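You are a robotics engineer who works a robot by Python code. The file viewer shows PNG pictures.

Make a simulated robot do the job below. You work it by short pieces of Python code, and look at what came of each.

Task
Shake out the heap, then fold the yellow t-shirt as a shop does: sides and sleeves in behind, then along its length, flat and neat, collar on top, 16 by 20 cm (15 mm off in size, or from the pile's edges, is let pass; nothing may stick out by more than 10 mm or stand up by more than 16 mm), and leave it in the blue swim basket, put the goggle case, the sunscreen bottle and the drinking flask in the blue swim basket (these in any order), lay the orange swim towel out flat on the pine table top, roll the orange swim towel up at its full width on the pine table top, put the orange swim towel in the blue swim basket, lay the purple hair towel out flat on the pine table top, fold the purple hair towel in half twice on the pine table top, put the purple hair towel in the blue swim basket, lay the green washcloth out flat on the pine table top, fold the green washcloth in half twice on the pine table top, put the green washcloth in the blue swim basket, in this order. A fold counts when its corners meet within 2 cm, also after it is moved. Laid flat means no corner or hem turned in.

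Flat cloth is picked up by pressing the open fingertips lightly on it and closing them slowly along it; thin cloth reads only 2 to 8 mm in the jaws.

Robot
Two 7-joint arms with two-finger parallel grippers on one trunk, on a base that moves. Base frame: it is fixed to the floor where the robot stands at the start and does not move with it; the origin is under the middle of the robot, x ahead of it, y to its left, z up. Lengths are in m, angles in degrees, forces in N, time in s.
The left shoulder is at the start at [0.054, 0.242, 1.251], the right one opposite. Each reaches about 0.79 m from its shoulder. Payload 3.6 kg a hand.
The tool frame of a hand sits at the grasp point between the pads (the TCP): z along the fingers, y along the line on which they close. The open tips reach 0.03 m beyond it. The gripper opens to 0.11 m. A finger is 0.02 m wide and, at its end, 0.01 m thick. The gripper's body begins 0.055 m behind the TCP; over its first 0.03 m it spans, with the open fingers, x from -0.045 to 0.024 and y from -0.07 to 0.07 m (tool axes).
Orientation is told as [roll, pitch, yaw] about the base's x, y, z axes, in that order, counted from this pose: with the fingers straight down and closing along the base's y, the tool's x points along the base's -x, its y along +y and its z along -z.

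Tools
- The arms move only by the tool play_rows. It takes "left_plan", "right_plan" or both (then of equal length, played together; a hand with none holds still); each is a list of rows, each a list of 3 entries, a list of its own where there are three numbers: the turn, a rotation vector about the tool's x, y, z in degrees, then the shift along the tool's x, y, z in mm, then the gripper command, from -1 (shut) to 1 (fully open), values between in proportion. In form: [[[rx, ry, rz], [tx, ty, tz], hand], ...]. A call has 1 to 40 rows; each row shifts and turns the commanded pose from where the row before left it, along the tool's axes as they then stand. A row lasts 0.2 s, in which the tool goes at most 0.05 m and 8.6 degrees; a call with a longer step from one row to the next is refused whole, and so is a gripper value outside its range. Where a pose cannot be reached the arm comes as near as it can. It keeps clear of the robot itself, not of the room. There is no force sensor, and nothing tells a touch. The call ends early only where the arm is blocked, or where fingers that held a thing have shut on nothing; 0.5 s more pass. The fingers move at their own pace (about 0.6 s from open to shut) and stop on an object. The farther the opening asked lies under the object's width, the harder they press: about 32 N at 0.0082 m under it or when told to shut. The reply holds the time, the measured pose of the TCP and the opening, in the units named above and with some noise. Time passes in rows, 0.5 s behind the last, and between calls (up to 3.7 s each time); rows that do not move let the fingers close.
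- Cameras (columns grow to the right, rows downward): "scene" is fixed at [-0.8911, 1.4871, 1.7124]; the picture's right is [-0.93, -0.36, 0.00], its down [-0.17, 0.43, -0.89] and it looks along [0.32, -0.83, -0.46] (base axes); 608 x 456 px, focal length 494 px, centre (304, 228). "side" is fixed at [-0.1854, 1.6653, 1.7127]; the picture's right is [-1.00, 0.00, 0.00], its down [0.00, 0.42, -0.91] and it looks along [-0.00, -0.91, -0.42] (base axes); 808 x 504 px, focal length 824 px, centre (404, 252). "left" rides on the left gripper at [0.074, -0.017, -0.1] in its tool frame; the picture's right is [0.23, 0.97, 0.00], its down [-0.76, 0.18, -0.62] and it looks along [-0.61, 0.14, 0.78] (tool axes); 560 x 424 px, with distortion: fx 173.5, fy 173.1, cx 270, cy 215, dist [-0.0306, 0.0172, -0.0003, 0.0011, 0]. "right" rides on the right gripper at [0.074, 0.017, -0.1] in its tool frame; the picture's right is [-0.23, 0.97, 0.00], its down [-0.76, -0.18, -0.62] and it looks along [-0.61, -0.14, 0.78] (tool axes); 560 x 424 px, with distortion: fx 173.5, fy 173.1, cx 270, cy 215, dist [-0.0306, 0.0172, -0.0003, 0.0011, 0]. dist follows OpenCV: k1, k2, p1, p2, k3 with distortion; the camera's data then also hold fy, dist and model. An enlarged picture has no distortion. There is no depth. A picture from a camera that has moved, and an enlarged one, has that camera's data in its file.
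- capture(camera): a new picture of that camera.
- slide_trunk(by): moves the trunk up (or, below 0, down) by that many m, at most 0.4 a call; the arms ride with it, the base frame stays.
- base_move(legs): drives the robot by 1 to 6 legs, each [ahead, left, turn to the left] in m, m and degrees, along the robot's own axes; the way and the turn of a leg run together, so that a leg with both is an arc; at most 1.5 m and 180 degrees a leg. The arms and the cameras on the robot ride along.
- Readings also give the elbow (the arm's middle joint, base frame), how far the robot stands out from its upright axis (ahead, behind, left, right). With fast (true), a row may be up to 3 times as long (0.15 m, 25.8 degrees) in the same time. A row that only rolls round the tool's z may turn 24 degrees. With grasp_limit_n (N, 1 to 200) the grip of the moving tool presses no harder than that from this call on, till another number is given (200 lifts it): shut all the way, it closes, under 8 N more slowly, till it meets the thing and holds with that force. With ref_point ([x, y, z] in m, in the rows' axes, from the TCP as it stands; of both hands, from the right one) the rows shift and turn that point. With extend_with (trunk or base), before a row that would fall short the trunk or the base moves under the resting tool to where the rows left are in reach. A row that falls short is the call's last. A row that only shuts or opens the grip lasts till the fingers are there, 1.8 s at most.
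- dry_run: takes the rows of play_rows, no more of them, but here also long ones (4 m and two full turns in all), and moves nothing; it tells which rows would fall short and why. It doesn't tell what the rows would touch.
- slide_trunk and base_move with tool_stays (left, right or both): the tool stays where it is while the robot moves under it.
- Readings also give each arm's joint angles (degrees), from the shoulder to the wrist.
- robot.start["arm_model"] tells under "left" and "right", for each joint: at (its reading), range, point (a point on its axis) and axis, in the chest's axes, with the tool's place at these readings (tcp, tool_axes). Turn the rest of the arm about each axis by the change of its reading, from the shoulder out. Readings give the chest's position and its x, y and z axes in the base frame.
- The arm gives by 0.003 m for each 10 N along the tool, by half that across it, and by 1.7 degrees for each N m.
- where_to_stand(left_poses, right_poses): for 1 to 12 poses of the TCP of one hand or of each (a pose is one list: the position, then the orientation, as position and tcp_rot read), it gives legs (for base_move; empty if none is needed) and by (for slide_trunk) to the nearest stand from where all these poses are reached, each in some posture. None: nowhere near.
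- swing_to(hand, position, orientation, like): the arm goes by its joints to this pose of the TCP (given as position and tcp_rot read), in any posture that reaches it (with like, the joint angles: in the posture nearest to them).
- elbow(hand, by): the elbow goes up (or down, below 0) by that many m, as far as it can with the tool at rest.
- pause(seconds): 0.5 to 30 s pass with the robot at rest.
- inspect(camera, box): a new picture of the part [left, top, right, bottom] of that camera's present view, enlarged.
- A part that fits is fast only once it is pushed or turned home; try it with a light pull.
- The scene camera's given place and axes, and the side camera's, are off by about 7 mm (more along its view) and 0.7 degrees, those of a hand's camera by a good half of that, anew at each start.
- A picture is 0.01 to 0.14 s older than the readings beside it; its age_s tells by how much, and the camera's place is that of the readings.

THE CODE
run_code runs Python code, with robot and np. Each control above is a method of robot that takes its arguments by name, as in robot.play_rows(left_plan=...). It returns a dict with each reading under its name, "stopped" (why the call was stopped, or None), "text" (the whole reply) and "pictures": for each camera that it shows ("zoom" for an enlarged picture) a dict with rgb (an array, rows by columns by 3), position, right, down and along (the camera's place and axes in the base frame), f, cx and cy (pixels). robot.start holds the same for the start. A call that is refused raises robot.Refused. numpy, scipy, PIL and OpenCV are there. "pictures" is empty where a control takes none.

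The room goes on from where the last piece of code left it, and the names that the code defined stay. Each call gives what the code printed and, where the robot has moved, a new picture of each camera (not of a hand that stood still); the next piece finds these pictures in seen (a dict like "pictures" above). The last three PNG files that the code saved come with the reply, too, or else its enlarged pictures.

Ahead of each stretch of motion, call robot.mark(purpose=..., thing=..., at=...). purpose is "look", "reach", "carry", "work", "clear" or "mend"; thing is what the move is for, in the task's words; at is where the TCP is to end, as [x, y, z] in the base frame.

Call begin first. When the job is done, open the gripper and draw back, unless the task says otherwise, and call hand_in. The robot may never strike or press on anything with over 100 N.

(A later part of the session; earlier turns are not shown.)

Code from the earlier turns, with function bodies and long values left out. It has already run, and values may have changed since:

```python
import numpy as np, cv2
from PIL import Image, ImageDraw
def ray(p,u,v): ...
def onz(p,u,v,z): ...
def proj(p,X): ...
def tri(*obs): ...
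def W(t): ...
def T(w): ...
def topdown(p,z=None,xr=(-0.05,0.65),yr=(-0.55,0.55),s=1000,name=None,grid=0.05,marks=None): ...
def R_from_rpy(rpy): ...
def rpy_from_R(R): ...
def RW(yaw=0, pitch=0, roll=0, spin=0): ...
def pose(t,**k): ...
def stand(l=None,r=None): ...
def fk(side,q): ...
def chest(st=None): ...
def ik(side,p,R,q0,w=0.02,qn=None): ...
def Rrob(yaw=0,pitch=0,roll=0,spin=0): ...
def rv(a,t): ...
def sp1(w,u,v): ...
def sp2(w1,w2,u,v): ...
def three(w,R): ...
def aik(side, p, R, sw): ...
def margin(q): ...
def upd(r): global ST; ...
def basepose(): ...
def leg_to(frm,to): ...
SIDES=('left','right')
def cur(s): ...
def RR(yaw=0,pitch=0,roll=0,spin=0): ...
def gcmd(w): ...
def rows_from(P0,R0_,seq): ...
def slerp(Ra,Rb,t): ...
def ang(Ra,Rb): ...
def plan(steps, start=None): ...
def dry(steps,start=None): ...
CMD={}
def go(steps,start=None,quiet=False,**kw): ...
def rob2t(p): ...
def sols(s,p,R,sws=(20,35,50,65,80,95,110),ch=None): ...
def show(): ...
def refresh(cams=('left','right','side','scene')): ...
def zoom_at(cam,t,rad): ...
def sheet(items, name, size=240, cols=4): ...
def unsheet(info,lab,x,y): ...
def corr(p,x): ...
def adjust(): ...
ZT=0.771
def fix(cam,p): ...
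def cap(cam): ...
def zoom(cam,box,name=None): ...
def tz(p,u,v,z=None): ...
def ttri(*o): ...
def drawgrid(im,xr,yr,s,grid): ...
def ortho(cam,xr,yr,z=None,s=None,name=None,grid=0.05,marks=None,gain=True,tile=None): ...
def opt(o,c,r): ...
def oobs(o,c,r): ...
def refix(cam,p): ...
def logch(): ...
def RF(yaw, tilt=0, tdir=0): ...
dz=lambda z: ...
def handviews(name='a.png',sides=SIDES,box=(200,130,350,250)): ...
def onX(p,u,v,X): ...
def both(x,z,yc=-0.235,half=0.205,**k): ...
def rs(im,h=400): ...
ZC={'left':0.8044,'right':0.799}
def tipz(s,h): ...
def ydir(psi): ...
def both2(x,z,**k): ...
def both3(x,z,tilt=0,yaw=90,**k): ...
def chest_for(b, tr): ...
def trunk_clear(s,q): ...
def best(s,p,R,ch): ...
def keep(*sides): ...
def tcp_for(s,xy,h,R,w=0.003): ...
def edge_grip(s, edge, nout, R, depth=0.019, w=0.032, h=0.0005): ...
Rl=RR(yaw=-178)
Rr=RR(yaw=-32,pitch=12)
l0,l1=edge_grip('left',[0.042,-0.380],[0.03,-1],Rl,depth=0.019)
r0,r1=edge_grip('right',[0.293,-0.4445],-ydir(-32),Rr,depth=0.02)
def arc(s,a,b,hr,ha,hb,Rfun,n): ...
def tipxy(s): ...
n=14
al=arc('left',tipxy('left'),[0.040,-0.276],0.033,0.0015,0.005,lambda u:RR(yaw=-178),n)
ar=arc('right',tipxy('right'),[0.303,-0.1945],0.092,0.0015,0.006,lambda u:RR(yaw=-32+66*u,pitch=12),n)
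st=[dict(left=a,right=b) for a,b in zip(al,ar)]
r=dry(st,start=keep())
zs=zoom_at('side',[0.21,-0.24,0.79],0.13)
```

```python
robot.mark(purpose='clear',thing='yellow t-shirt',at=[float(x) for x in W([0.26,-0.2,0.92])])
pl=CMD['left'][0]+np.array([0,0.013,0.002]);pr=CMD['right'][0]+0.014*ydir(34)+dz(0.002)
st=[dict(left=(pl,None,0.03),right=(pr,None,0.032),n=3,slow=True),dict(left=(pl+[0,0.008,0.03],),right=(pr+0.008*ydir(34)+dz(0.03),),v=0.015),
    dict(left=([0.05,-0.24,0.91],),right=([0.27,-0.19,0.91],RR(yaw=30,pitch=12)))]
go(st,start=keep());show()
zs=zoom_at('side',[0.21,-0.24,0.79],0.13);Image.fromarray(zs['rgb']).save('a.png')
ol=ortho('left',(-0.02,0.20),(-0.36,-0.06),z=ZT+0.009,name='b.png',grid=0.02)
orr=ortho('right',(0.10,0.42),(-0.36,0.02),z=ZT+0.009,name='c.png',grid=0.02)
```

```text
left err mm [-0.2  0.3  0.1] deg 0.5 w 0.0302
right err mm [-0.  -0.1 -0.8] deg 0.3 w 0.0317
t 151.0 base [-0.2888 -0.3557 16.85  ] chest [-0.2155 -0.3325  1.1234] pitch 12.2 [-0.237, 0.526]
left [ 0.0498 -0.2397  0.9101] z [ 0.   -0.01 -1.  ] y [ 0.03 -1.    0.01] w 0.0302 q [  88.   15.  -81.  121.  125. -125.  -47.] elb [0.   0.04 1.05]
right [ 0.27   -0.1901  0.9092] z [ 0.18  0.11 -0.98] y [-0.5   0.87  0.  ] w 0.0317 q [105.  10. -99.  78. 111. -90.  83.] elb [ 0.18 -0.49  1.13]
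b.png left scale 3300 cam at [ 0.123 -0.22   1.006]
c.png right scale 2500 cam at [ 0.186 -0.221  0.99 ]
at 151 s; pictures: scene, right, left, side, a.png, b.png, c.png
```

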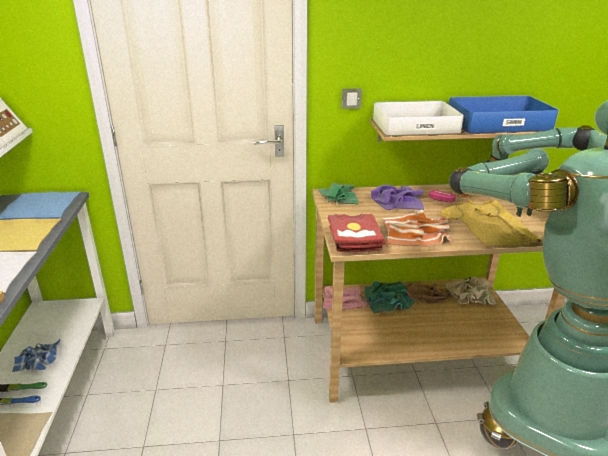

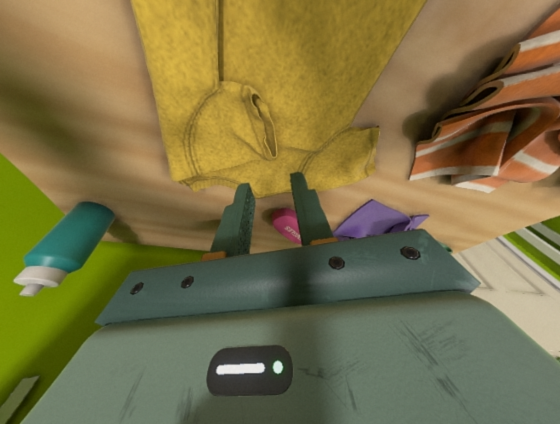

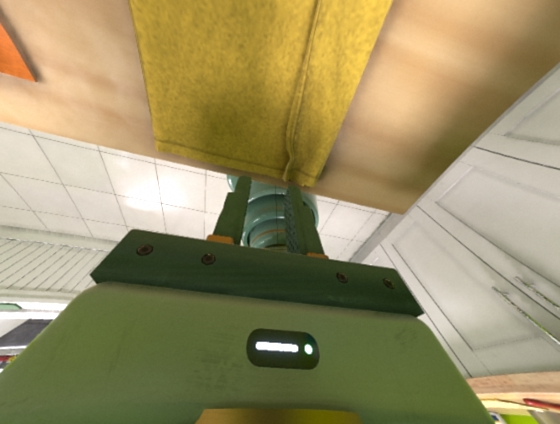

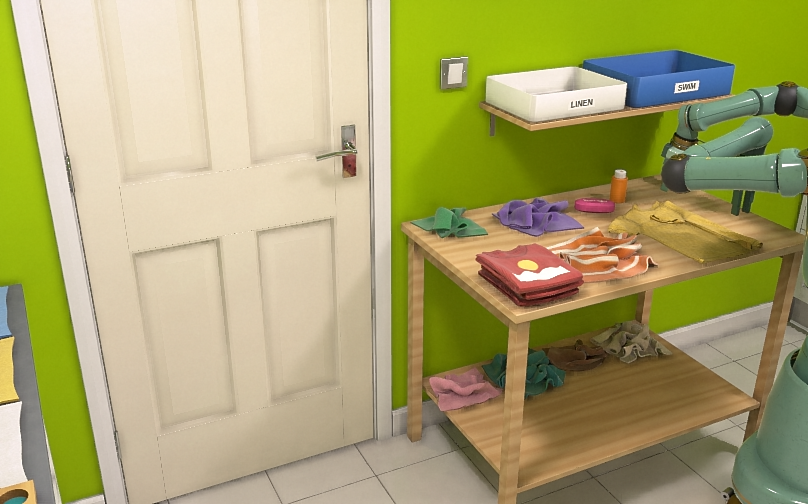

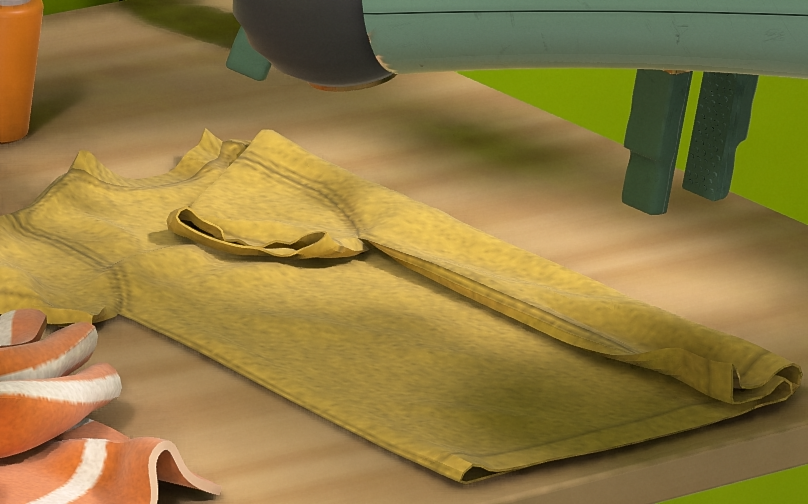

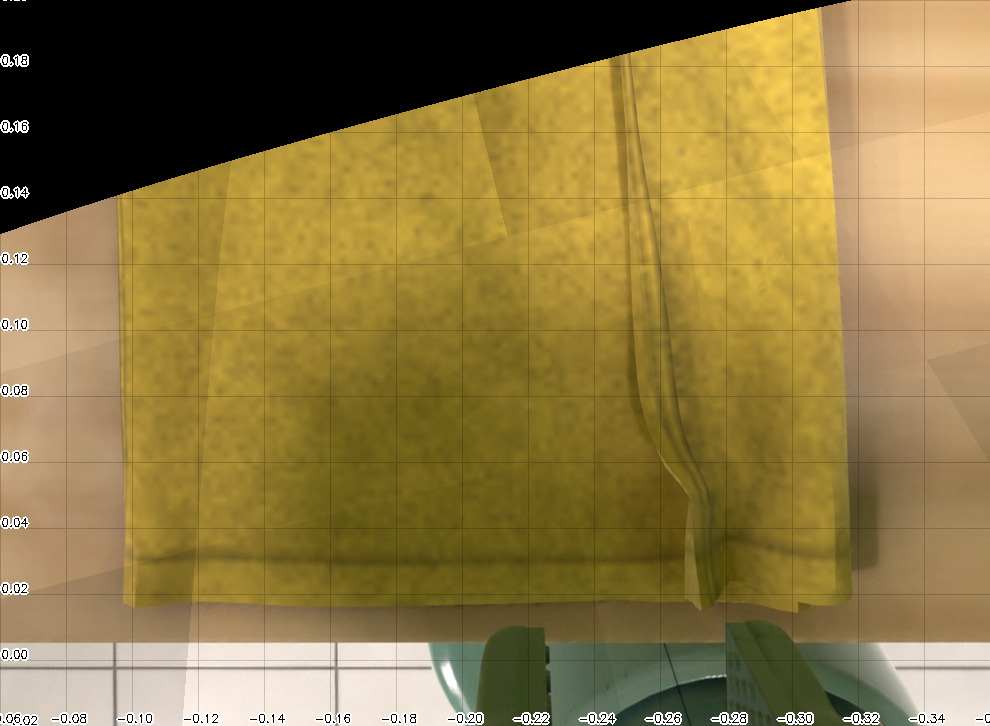

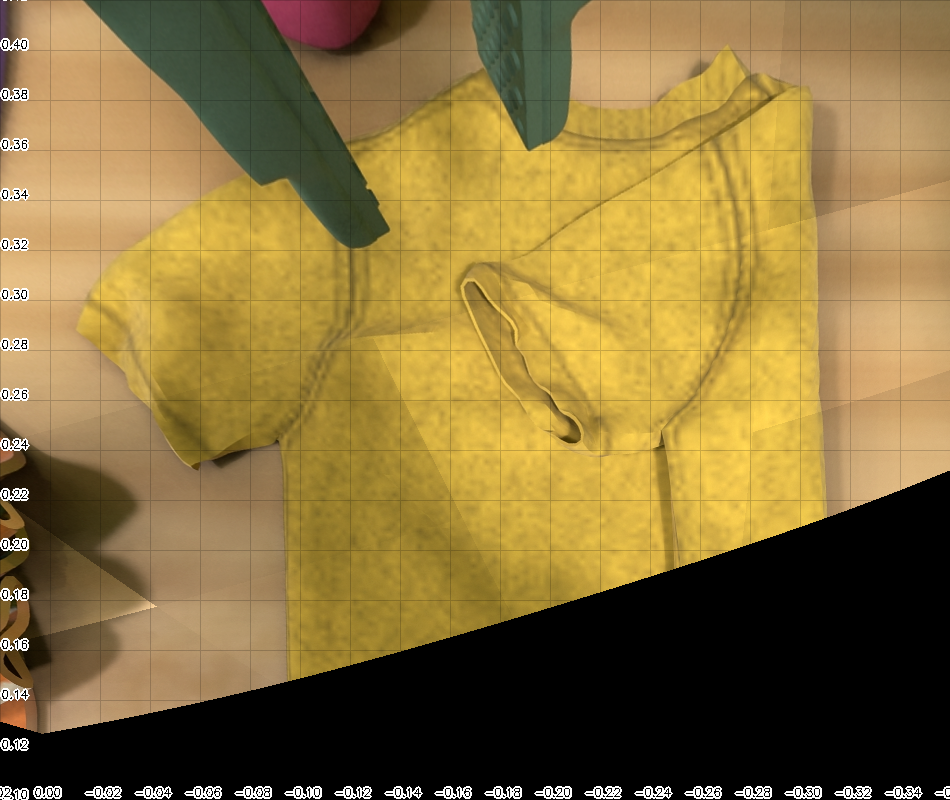

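```python
robot.mark(purpose='reach',thing='yellow t-shirt',at=[float(x) for x in W([0.275,-0.025,0.88])])
upd(robot.base_move(legs=[leg_to(basepose(),[-0.287,-0.215,17])]));show()
st=[dict(left=([0.045,-0.10,0.875],RR(yaw=-178),0.032),right=([0.275,-0.028,0.88],RR(yaw=38,pitch=12),0.032))]
r=dry(st)
if 'every row' in r['text']: go(st);show()
ol=ortho('left',(-0.02,0.18),(-0.34,-0.04),z=ZT+0.003,name='b.png',grid=0.02)
orr=ortho('right',(0.18,0.42),(-0.22,0.04),z=ZT+0.005,name='c.png',grid=0.02)
```

```text
t 152.7 base [-0.2878 -0.2125 17.15  ] chest [-0.214  -0.1899  1.1235] pitch 12.2 [-0.237, 0.527]
left [ 0.0513 -0.0968  0.9096] z [ 0.   -0.01 -1.  ] y [ 0.04 -1.    0.01] w 0.0302 q [  88.   15.  -81.  121.  125. -125.  -47.] elb [0.01 0.19 1.05]
right [ 0.271  -0.0464  0.9086] z [ 0.18  0.11 -0.98] y [-0.5   0.86  0.  ] w 0.0317 q [105.  10. -99.  78. 111. -90.  83.] elb [ 0.18 -0.35  1.13]
dry(1 rows): every row is in reach
left err mm [ 0.3 -0.5  0.2] deg 0.3 w 0.0331
right err mm [-0.3 -0.6  0.2] deg 0.3 w 0.0317
t 153.6 base [-0.2877 -0.2124 17.05  ] chest [-0.2138 -0.1905  1.1236] pitch 12.2 [-0.237, 0.527]
left [ 0.0453 -0.1005  0.8752] z [ 0.  0. -1.] y [ 0.04 -1.   -0.  ] w 0.0331 q [  83.   15.  -84.  121.  118. -125.  -48.] elb [-0.    0.18  1.02]
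right [ 0.2747 -0.0286  0.8802] z [ 0.16  0.13 -0.98] y [-0.61  0.79  0.  ] w 0.0317 q [100.   7. -98.  72. 108. -87.  72.] elb [ 0.18 -0.33  1.11]
b.png left scale 3300 cam at [ 0.119 -0.081  0.971]
c.png right scale 3300 cam at [ 0.196 -0.071  0.961]
at 154 s; pictures: scene, right, left, side, b.png, c.png
```

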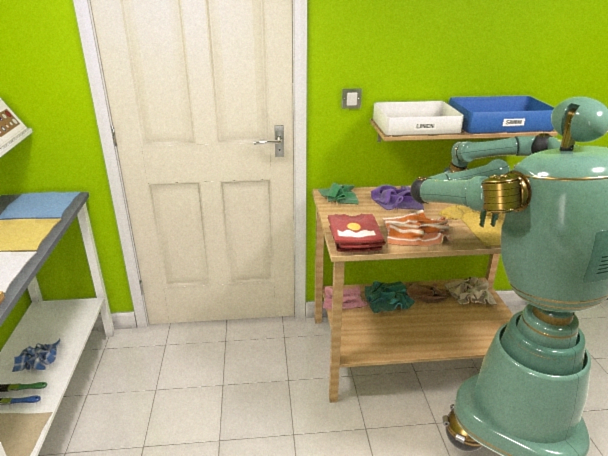

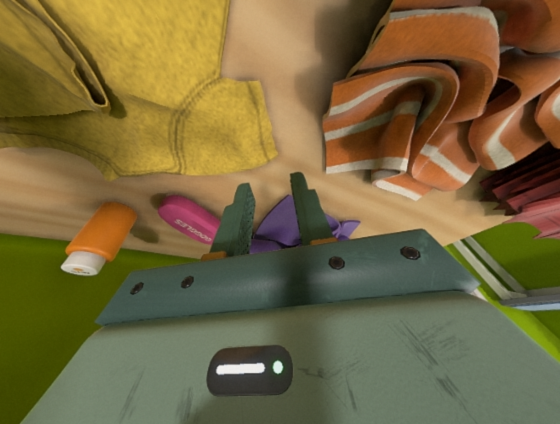

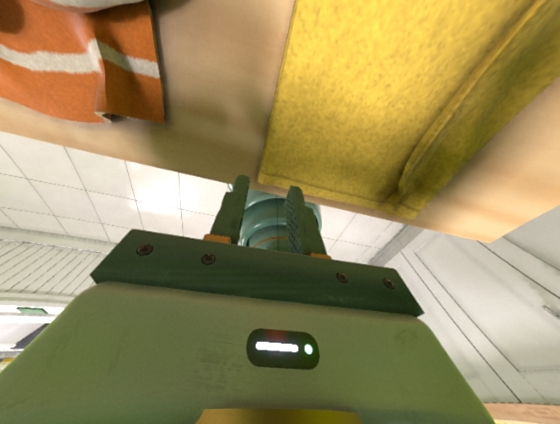

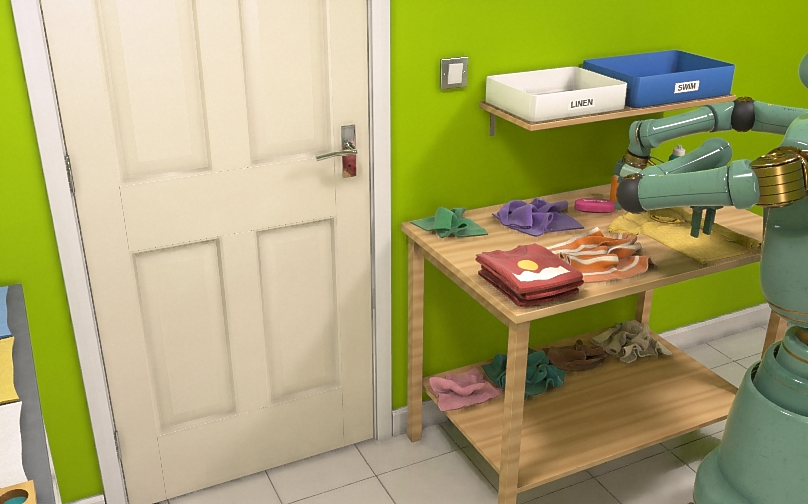

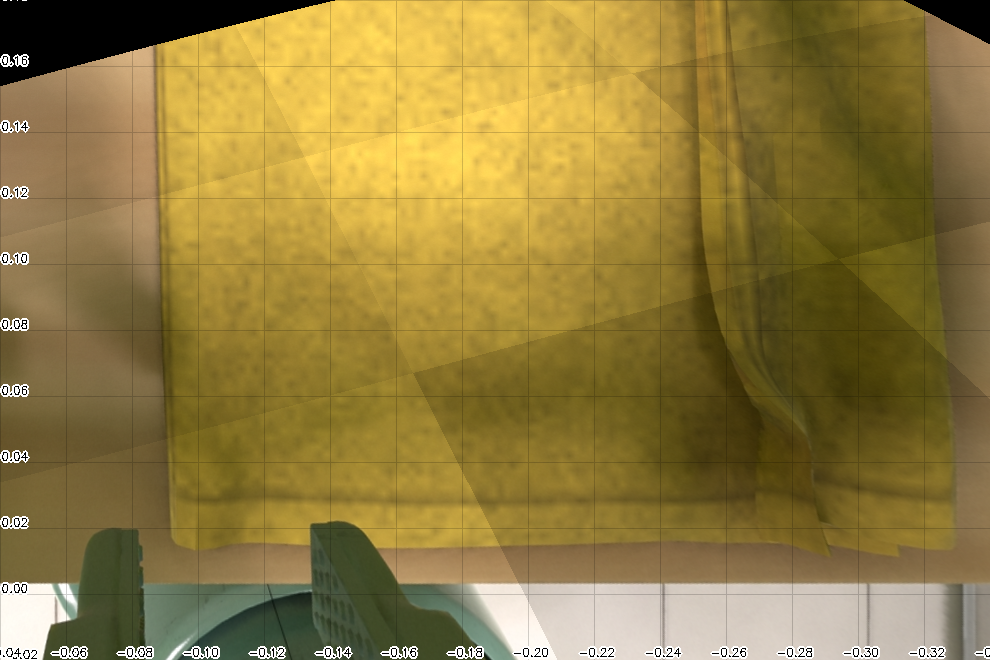

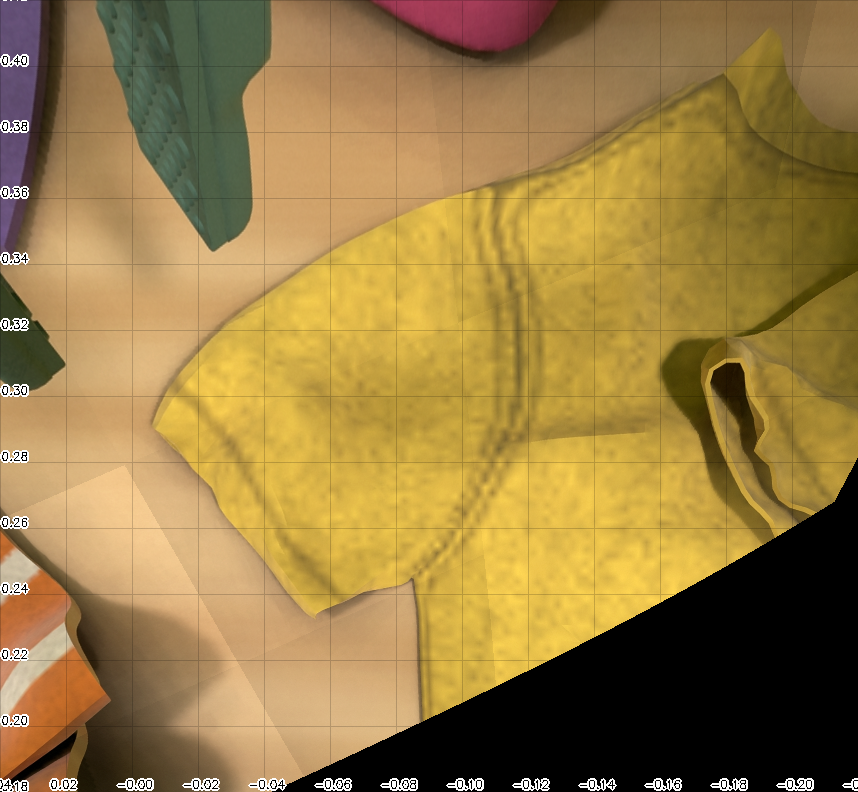

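```python
Rl=RR(yaw=-178);Rr=RR(yaw=39,pitch=12)
l0,l1=edge_grip('left',[0.038,-0.091],[-0.03,1],Rl,depth=0.019,h=0.0);r0,r1=edge_grip('right',[0.278,-0.0175],ydir(39),Rr,depth=0.02)
go([dict(left=(l0+dz(0.012),Rl,0.032),right=(r0+dz(0.012),Rr,0.032),v=0.025),dict(left=(l0,),right=(r0,),v=0.006)])
handviews('a.png')
robot.mark(purpose='work',thing='yellow t-shirt',at=[float(x) for x in W(r1)])
go([dict(left=(l1,None,0.0),right=(r1,None,0.0),n=5,slow=True),dict(left=(l1+dz(0.001),),right=(r1+dz(0.001),),n=2)],start=keep());handviews('b.png')
```

```text
left err mm [-0.5 -0.5  0.6] deg 0.4 w 0.0331
right err mm [ 0.6 -0.3  1.1] deg 0.3 w 0.0317
left err mm [-0.5 -0.2 -0.2] deg 0.0 w 0.0022
right err mm [ 0.4 -0.8  0.9] deg 0.3 w 0.0025
at 157 s; pictures: scene, right, left, side, a.png, b.png
```

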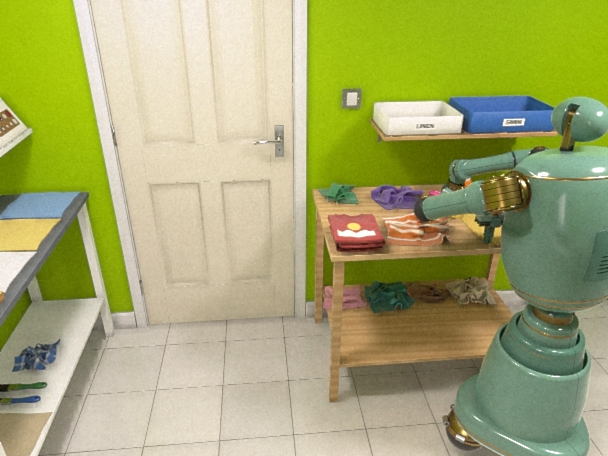

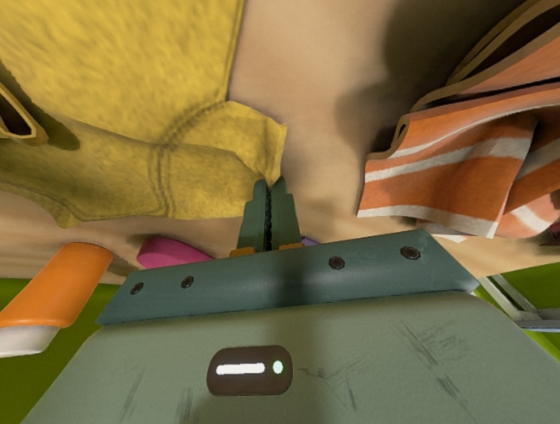

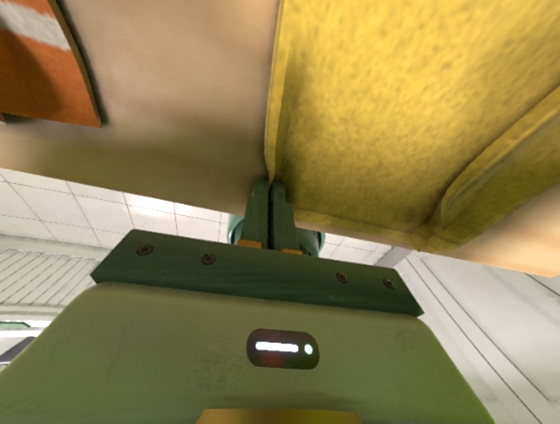

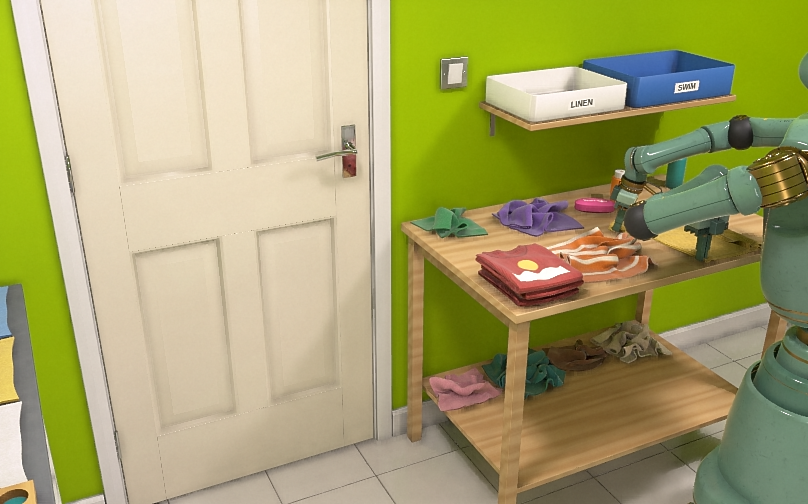

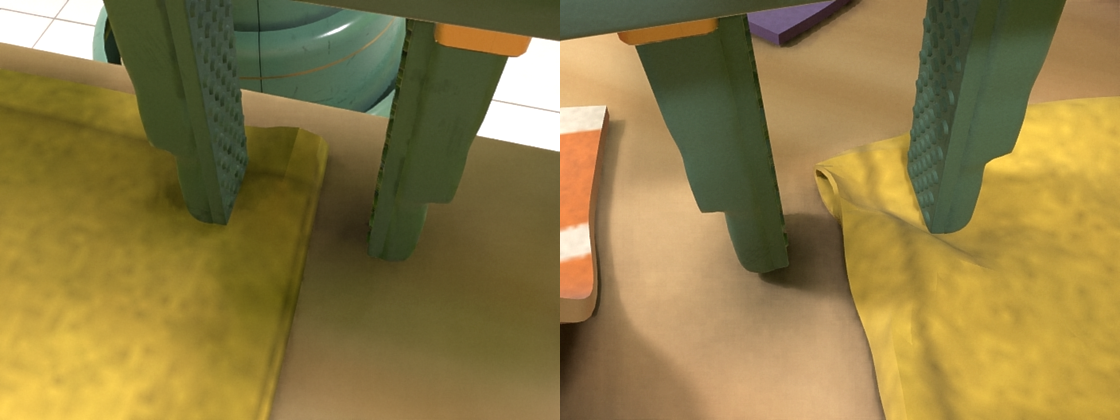

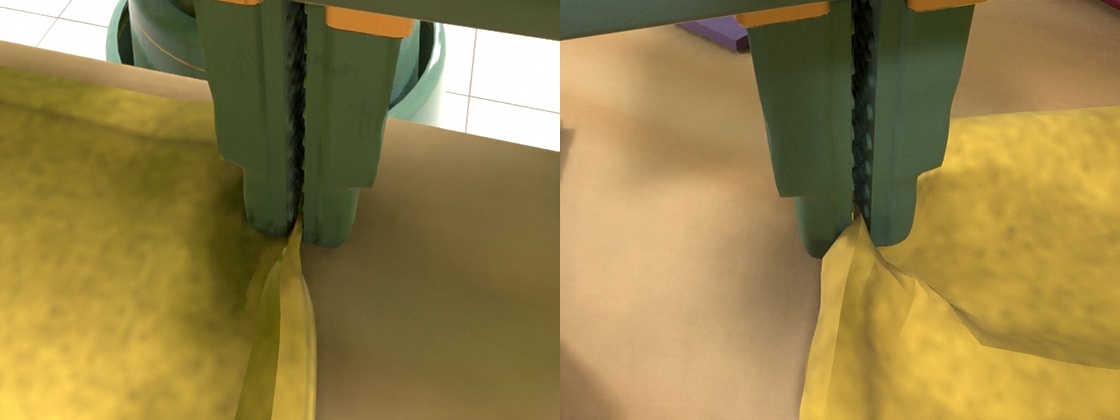

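```python
def lean(R,tilt,tdir):
    a=np.radians(tdir);return rv([np.sin(a),-np.cos(a),0],np.radians(tilt))@R
n=14
al=arc('left',tipxy('left'),[0.039,-0.197],0.033,0.001,0.004,lambda u:lean(RR(yaw=-178),28*u,90),n)
ar=arc('right',tipxy('right'),[0.301,-0.252],0.088,0.0015,0.010,lambda u:lean(RR(yaw=39-72*u,pitch=12),30*u,60),n)
st=[dict(left=a,right=b,w=8.5) for a,b in zip(al,ar)]
robot.mark(purpose='work',thing='yellow t-shirt',at=[float(x) for x in W(ar[-1][0])])
r=dry(st,start=keep())
if 'every row' in r['text']: go(st,start=keep());show()
ol=ortho('left',(-0.02,0.20),(-0.36,-0.10),z=ZT+0.009,name='b.png',grid=0.02)
orr=ortho('right',(0.14,0.42),(-0.36,-0.10),z=ZT+0.009,name='c.png',grid=0.02)
```

```text
dry(16 rows): every row is in reach
left err mm [-0.4 -0.7  0.3] deg 0.3 w 0.0022
right err mm [ 1.  -0.6  0.7] deg 0.4 w 0.0022
t 160.9 base [-0.2878 -0.2125 17.05  ] chest [-0.2135 -0.1911  1.1227] pitch 12.2 [-0.237, 0.527]
left [ 0.0386 -0.2118  0.8084] z [-0.    0.47 -0.88] y [ 0.03 -0.88 -0.47] w 0.0022 q [  88.  -23. -107.   85.  130. -134.  -34.] elb [ 0.03 -0.02  1.04]
right [ 0.2894 -0.262   0.8099] z [ 0.42  0.31 -0.86] y [0.48 0.73 0.49] w 0.0022 q [  89.   54. -102.  114.   63.  -61.  145.] elb [ 0.13 -0.58  1.07]
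b.png left scale 3600 cam at [ 0.112 -0.241  0.9  ]
c.png right scale 2800 cam at [ 0.203 -0.237  0.891]
at 161 s; pictures: scene, right, left, side, b.png, c.png
```

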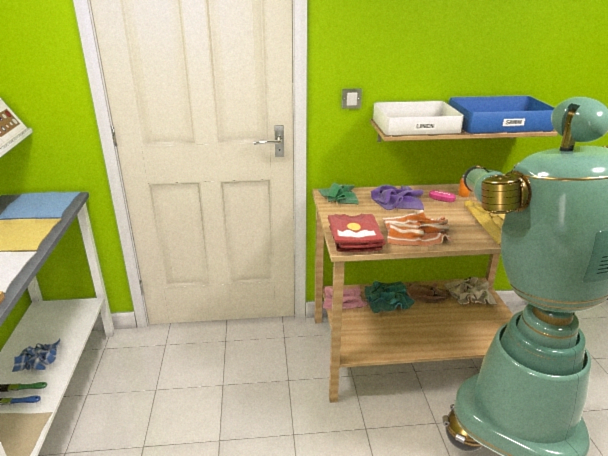

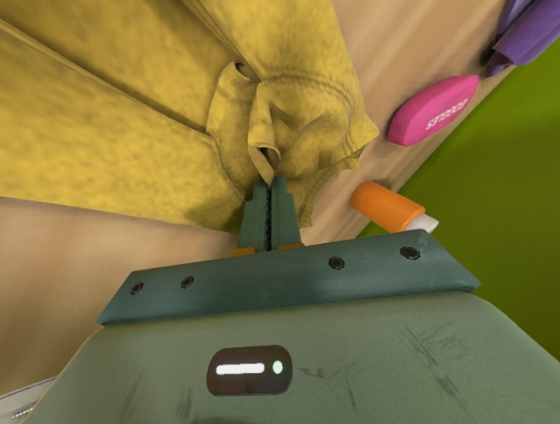

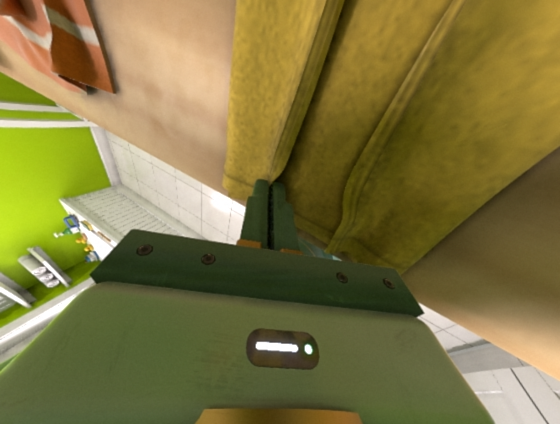

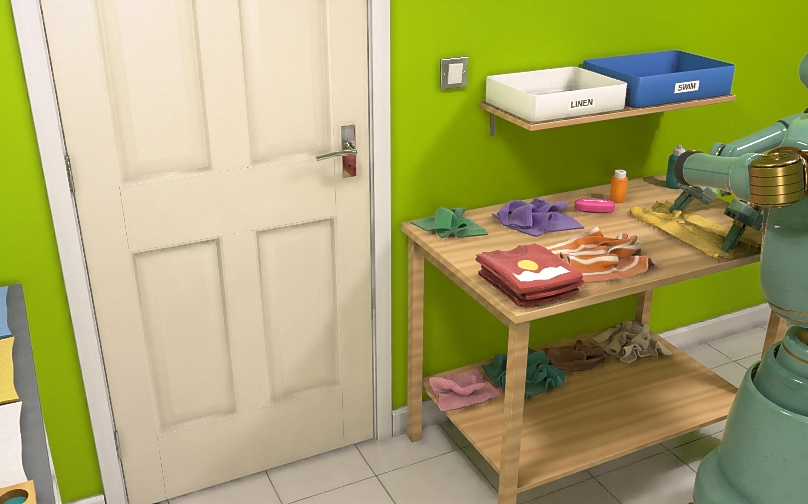

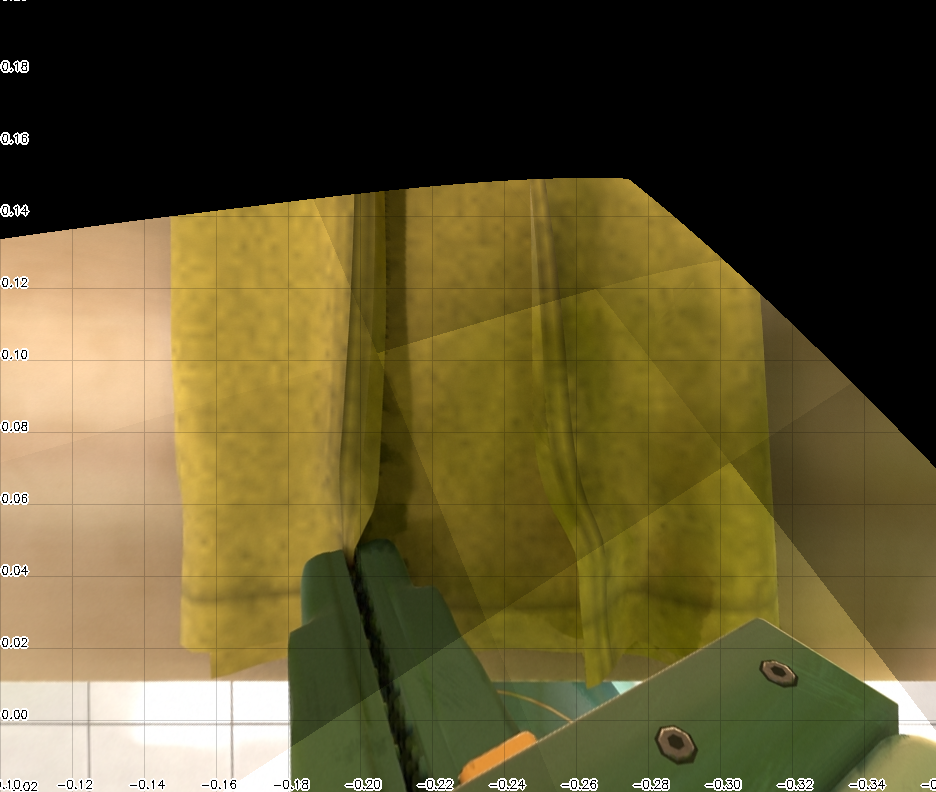

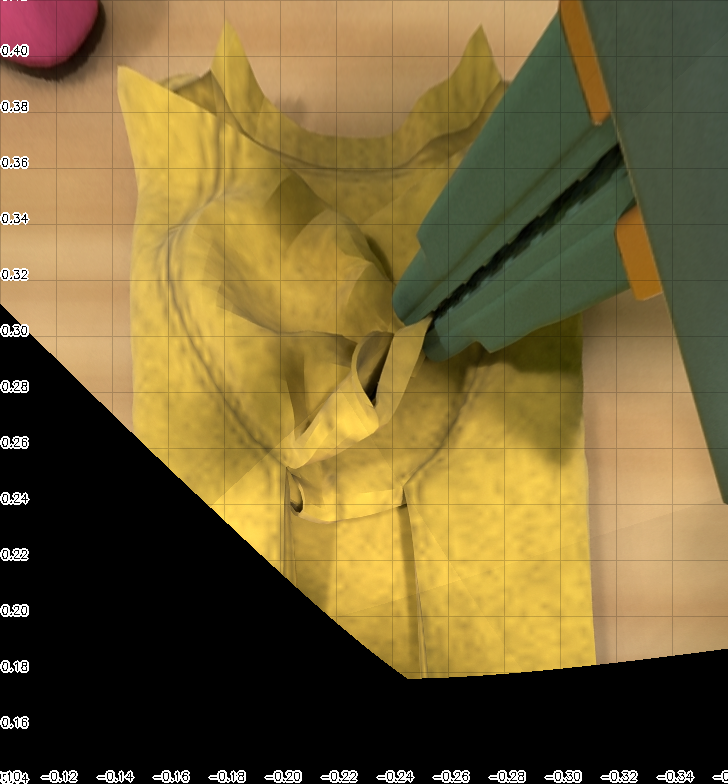

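```python
Rl=lean(RR(yaw=-178),22,90);Rr=CMD['right'][1]
go([dict(left=(tcp_for('left',[0.040,-0.204],0.0045,Rl),Rl),right=(tcp_for('right',[0.298,-0.264],0.010,Rr),),n=3)],start=keep())
orr=ortho('right',(0.14,0.42),(-0.36,-0.10),z=ZT+0.009,name='c.png',grid=0.02)
robot.mark(purpose='clear',thing='yellow t-shirt',at=[float(x) for x in W([0.26,-0.3,0.92])])
def up_dir(R):
    y=R[:,1];return y if y[2]>0 else -y
st=[{s:(CMD[s][0]+up_dir(CMD[s][1])*0.008,None,0.02) for s in SIDES}|dict(n=2,slow=True)]
st.append({s:(st[0][s][0]-CMD[s][1][:,2]*0.012+np.array([0,-0.012,0.002]),) for s in SIDES}|dict(v=0.01))
st.append(dict(left=([0.04,-0.22,0.85],RR(yaw=-178)),right=([0.28,-0.30,0.87],),v=0.02))
st.append(dict(left=([0.06,-0.16,0.92],RR(yaw=-160),0.04),right=([0.25,-0.30,0.92],RR(yaw=0,pitch=12),0.04)))
r=dry(st,start=keep())
if 'every row' in r['text']: go(st,start=keep());show()
zs=zoom_at('side',[0.21,-0.24,0.79],0.13);Image.fromarray(zs['rgb']).save('a.png')
orr=ortho('right',(0.10,0.42),(-0.36,-0.10),z=ZT+0.009,name='b.png',grid=0.02)
```

```text
left err mm [-0.2 -0.3  0. ] deg 0.2 w 0.0022
right err mm [ 1.3 -0.1  1.1] deg 0.4 w 0.0022
c.png right scale 2800 cam at [ 0.2   -0.249  0.891]
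dry(14 rows): every row is in reach
left err mm [-0.1  0.1  0.7] deg 0.3 w 0.04
right err mm [ 1.4 -0.2  1.3] deg 0.2 w 0.04
t 165.3 base [-0.2877 -0.2124 17.05  ] chest [-0.214  -0.1909  1.1232] pitch 12.1 [-0.237, 0.527]
left [ 0.0599 -0.1599  0.9207] z [-0. -0. -1.] y [ 0.34 -0.94  0.  ] w 0.04 q [  93.    3.  -84.  112.  125. -122.  -28.] elb [0.03 0.13 1.07]
right [ 0.2514 -0.3002  0.9213] z [ 0.21  0.   -0.98] y [-0.  1.  0.] w 0.04 q [ 111.   53. -103.  119.  109.  -97.  113.] elb [ 0.14 -0.58  1.15]
b.png right scale 2500 cam at [ 0.163 -0.285  1.002]
at 165 s; pictures: scene, right, left, side, c.png, a.png, b.png
```

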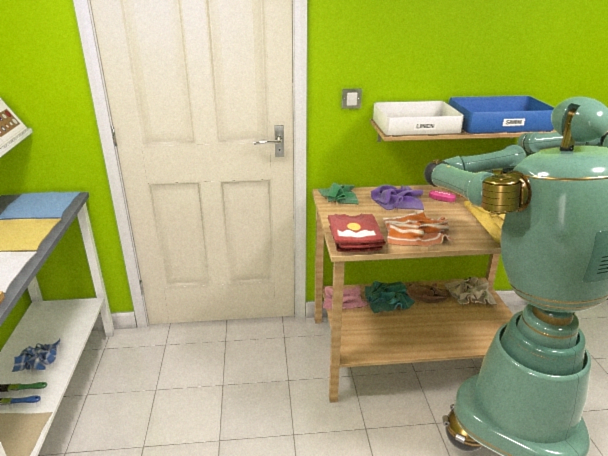

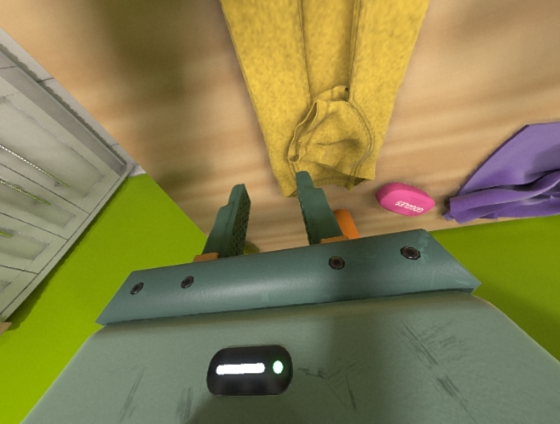

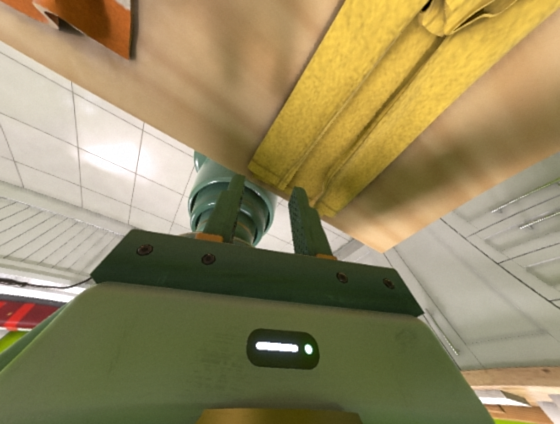

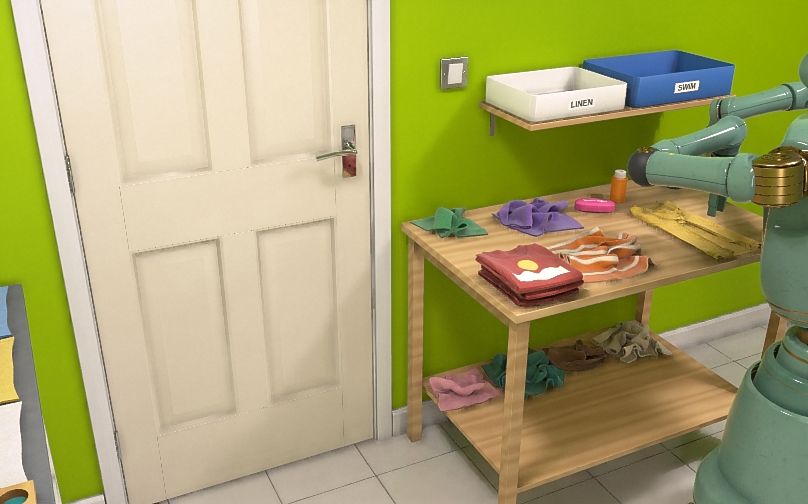

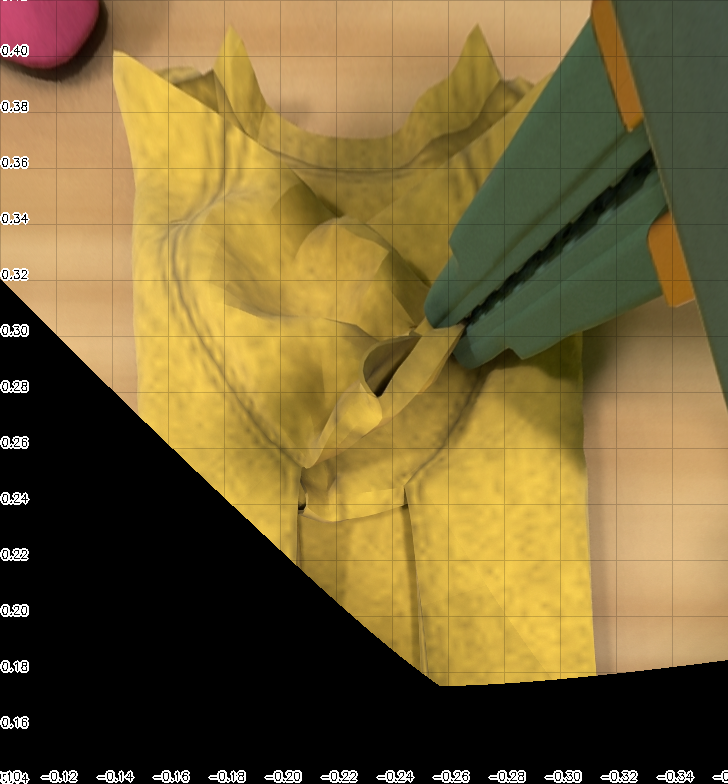

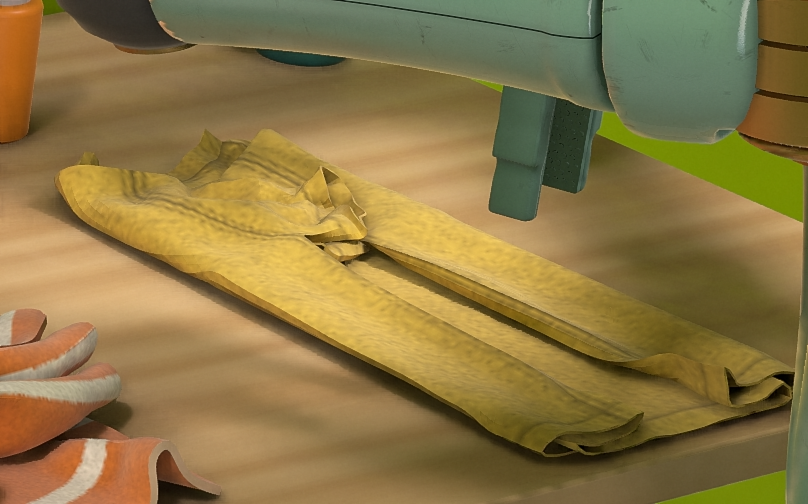

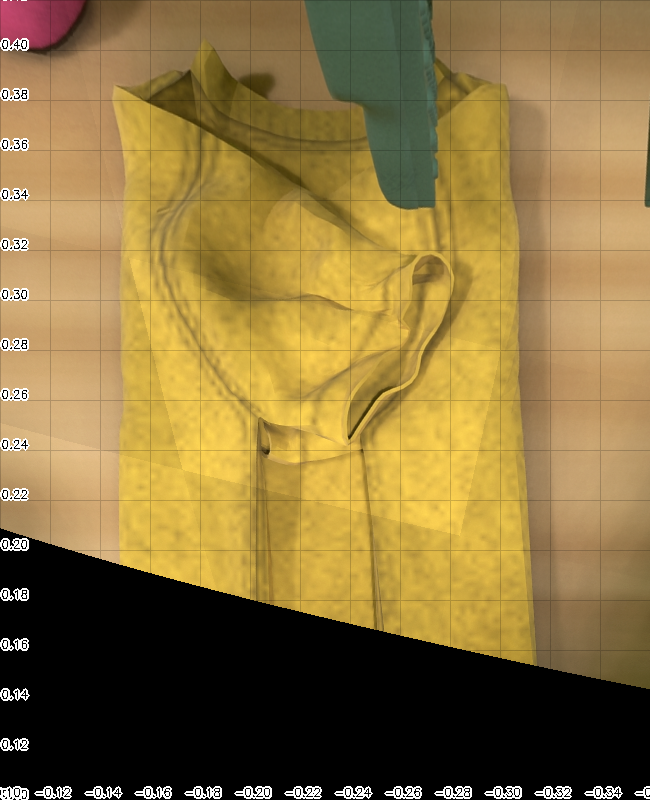

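```python
robot.mark(purpose='work',thing='yellow t-shirt',at=[float(x) for x in W([0.295,-0.24,0.806])])
Rl=RR(yaw=-178);Rr=RR(yaw=-15,pitch=0)
l=lambda xy,h,w: tcp_for('left',xy,h,Rl,w); r_=lambda xy,h,w: tcp_for('right',xy,h,Rr,w)
st=[dict(left=(l([0.033,-0.234],0.035,0.10),Rl,0.10),right=(r_([0.305,-0.222],0.045,0.04),Rr,0.04)),
    dict(left=(l([0.033,-0.234],0.0045,0.10),),right=(r_([0.305,-0.222],0.0075,0.04),),v=0.013),
    dict(left=(l([0.033,-0.234],0.004,0.10),None,0.022),right=(r_([0.298,-0.243],0.007,0.04),None,0.08),n=6,slow=True),
    dict(left=(l([0.033,-0.234],0.004,0.10)+dz(0.04),),right=(r_([0.298,-0.243],0.05,0.04),),v=0.02)]
r=dry(st)
if 'every row' in r['text']: go(st);show()
zs=zoom_at('side',[0.21,-0.24,0.79],0.13);Image.fromarray(zs['rgb']).save('a.png')
orr=ortho('right',(0.16,0.42),(-0.36,-0.10),z=ZT+0.009,name='b.png',grid=0.02)
ol=ortho('left',(-0.02,0.16),(-0.36,-0.10),z=ZT+0.007,name='c.png',grid=0.02)
```

```text
dry(16 rows): every row is in reach
left err mm [-0.2 -0.2 -0.3] deg 0.4 w 0.022
right err mm [-0.4 -0.9 -0.3] deg 0.2 w 0.0803
t 169.2 base [-0.2877 -0.2124 17.05  ] chest [-0.2139 -0.191   1.1234] pitch 12.2 [-0.237, 0.527]
left [ 0.0328 -0.2342  0.8481] z [ 0.  0. -1.] y [ 0.03 -1.   -0.  ] w 0.022 q [  78.   -9.  -89.  104.  112. -125.  -41.] elb [0.02 0.05 1.  ]
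right [ 0.2976 -0.2439  0.8487] z [ 0. -0. -1.] y [0.26 0.97 0.  ] w 0.0803 q [ 102.   37. -105.   91.  116.  -90.  112.] elb [ 0.18 -0.5   1.11]
b.png right scale 3000 cam at [ 0.234 -0.211  0.946]
c.png left scale 3800 cam at [ 0.106 -0.215  0.943]
at 169 s; pictures: scene, right, left, side, a.png, b.png, c.png
```

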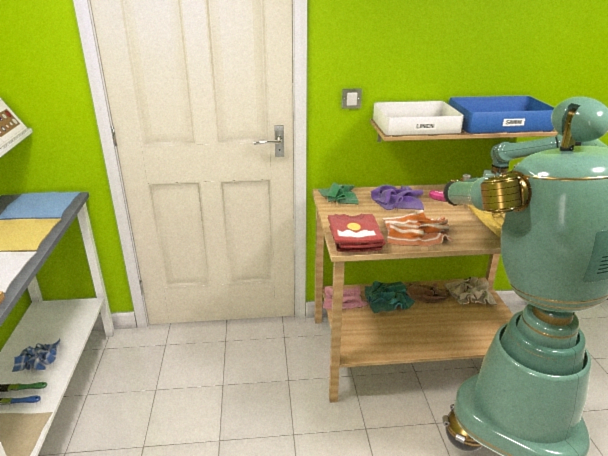

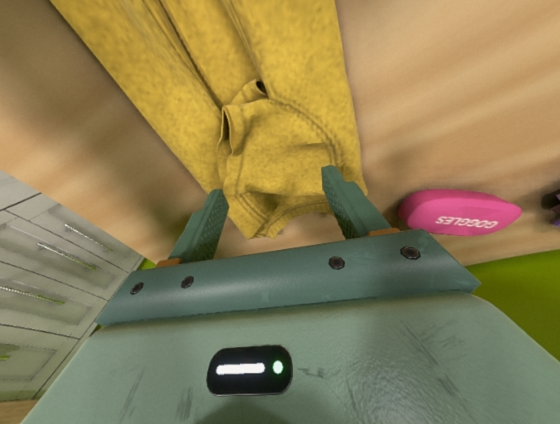

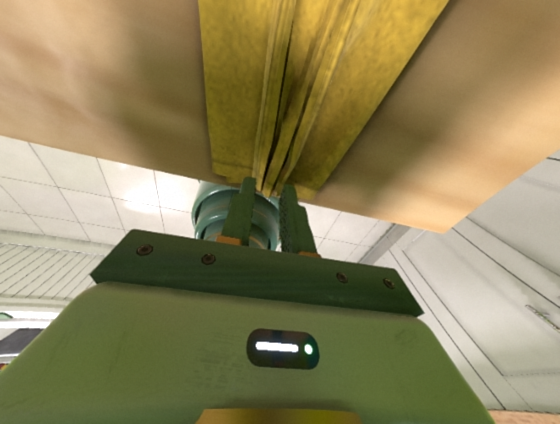

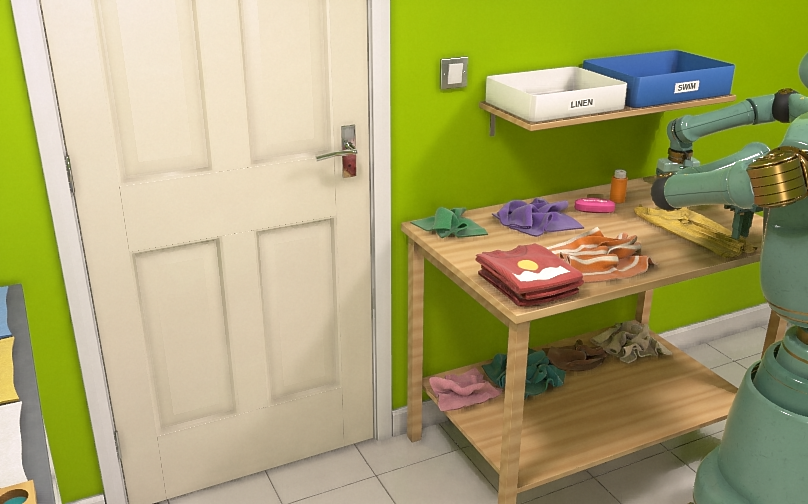

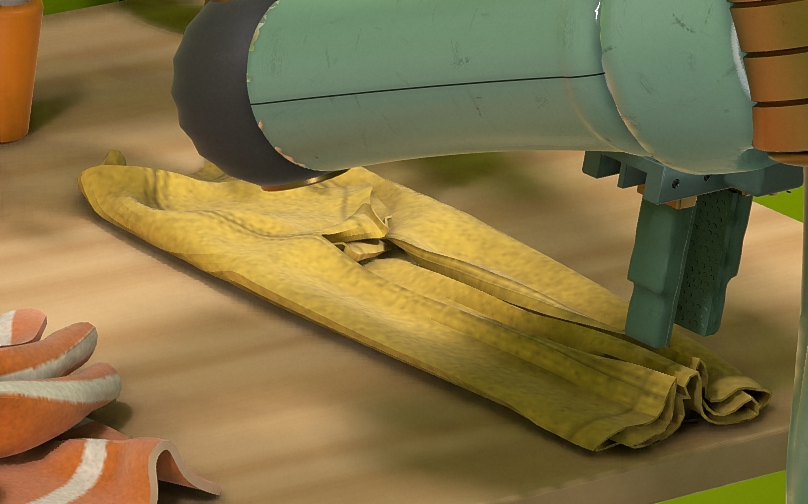

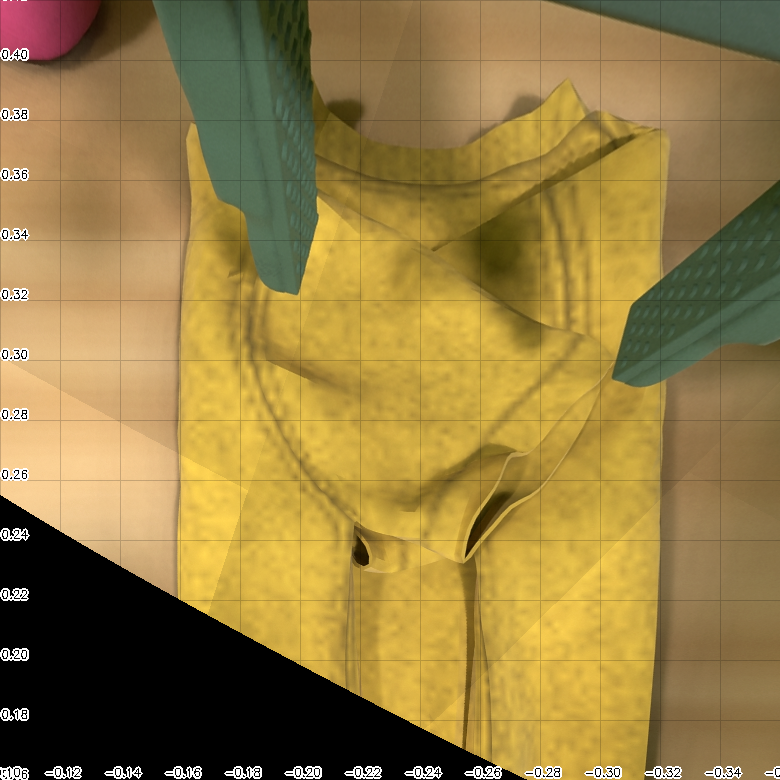

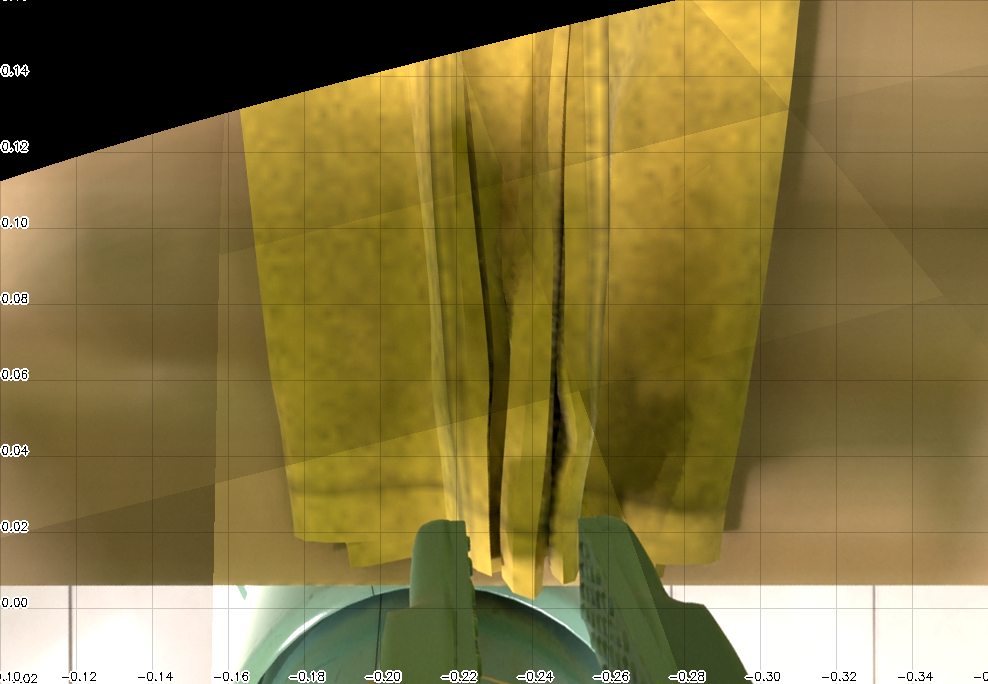

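```python
robot.mark(purpose='mend',thing='yellow t-shirt',at=[float(x) for x in W([0.036,-0.234,0.807])])
st=[dict(left=(l([0.036,-0.2335],0.03,0.058),None,0.058),n=2),dict(left=(l([0.036,-0.2335],0.002,0.058),),v=0.01),
    dict(left=(l([0.036,-0.2365],0.002,0.058),None,0.11),n=6,slow=True),dict(left=(l([0.036,-0.2368],0.002,0.058),),n=1)]
go(st)
ol=ortho('left',(-0.02,0.16),(-0.36,-0.10),z=ZT+0.007,name='c.png',grid=0.02)
zs=zoom_at('side',[0.15,-0.24,0.79],0.11);Image.fromarray(zs['rgb']).save('a.png')
```

```text
left err mm [0.2 0.7 0.5] deg 0.5 w 0.1098
c.png left scale 3800 cam at [ 0.11  -0.217  0.902]
at 177 s; pictures: scene, left, side, c.png, a.png
```

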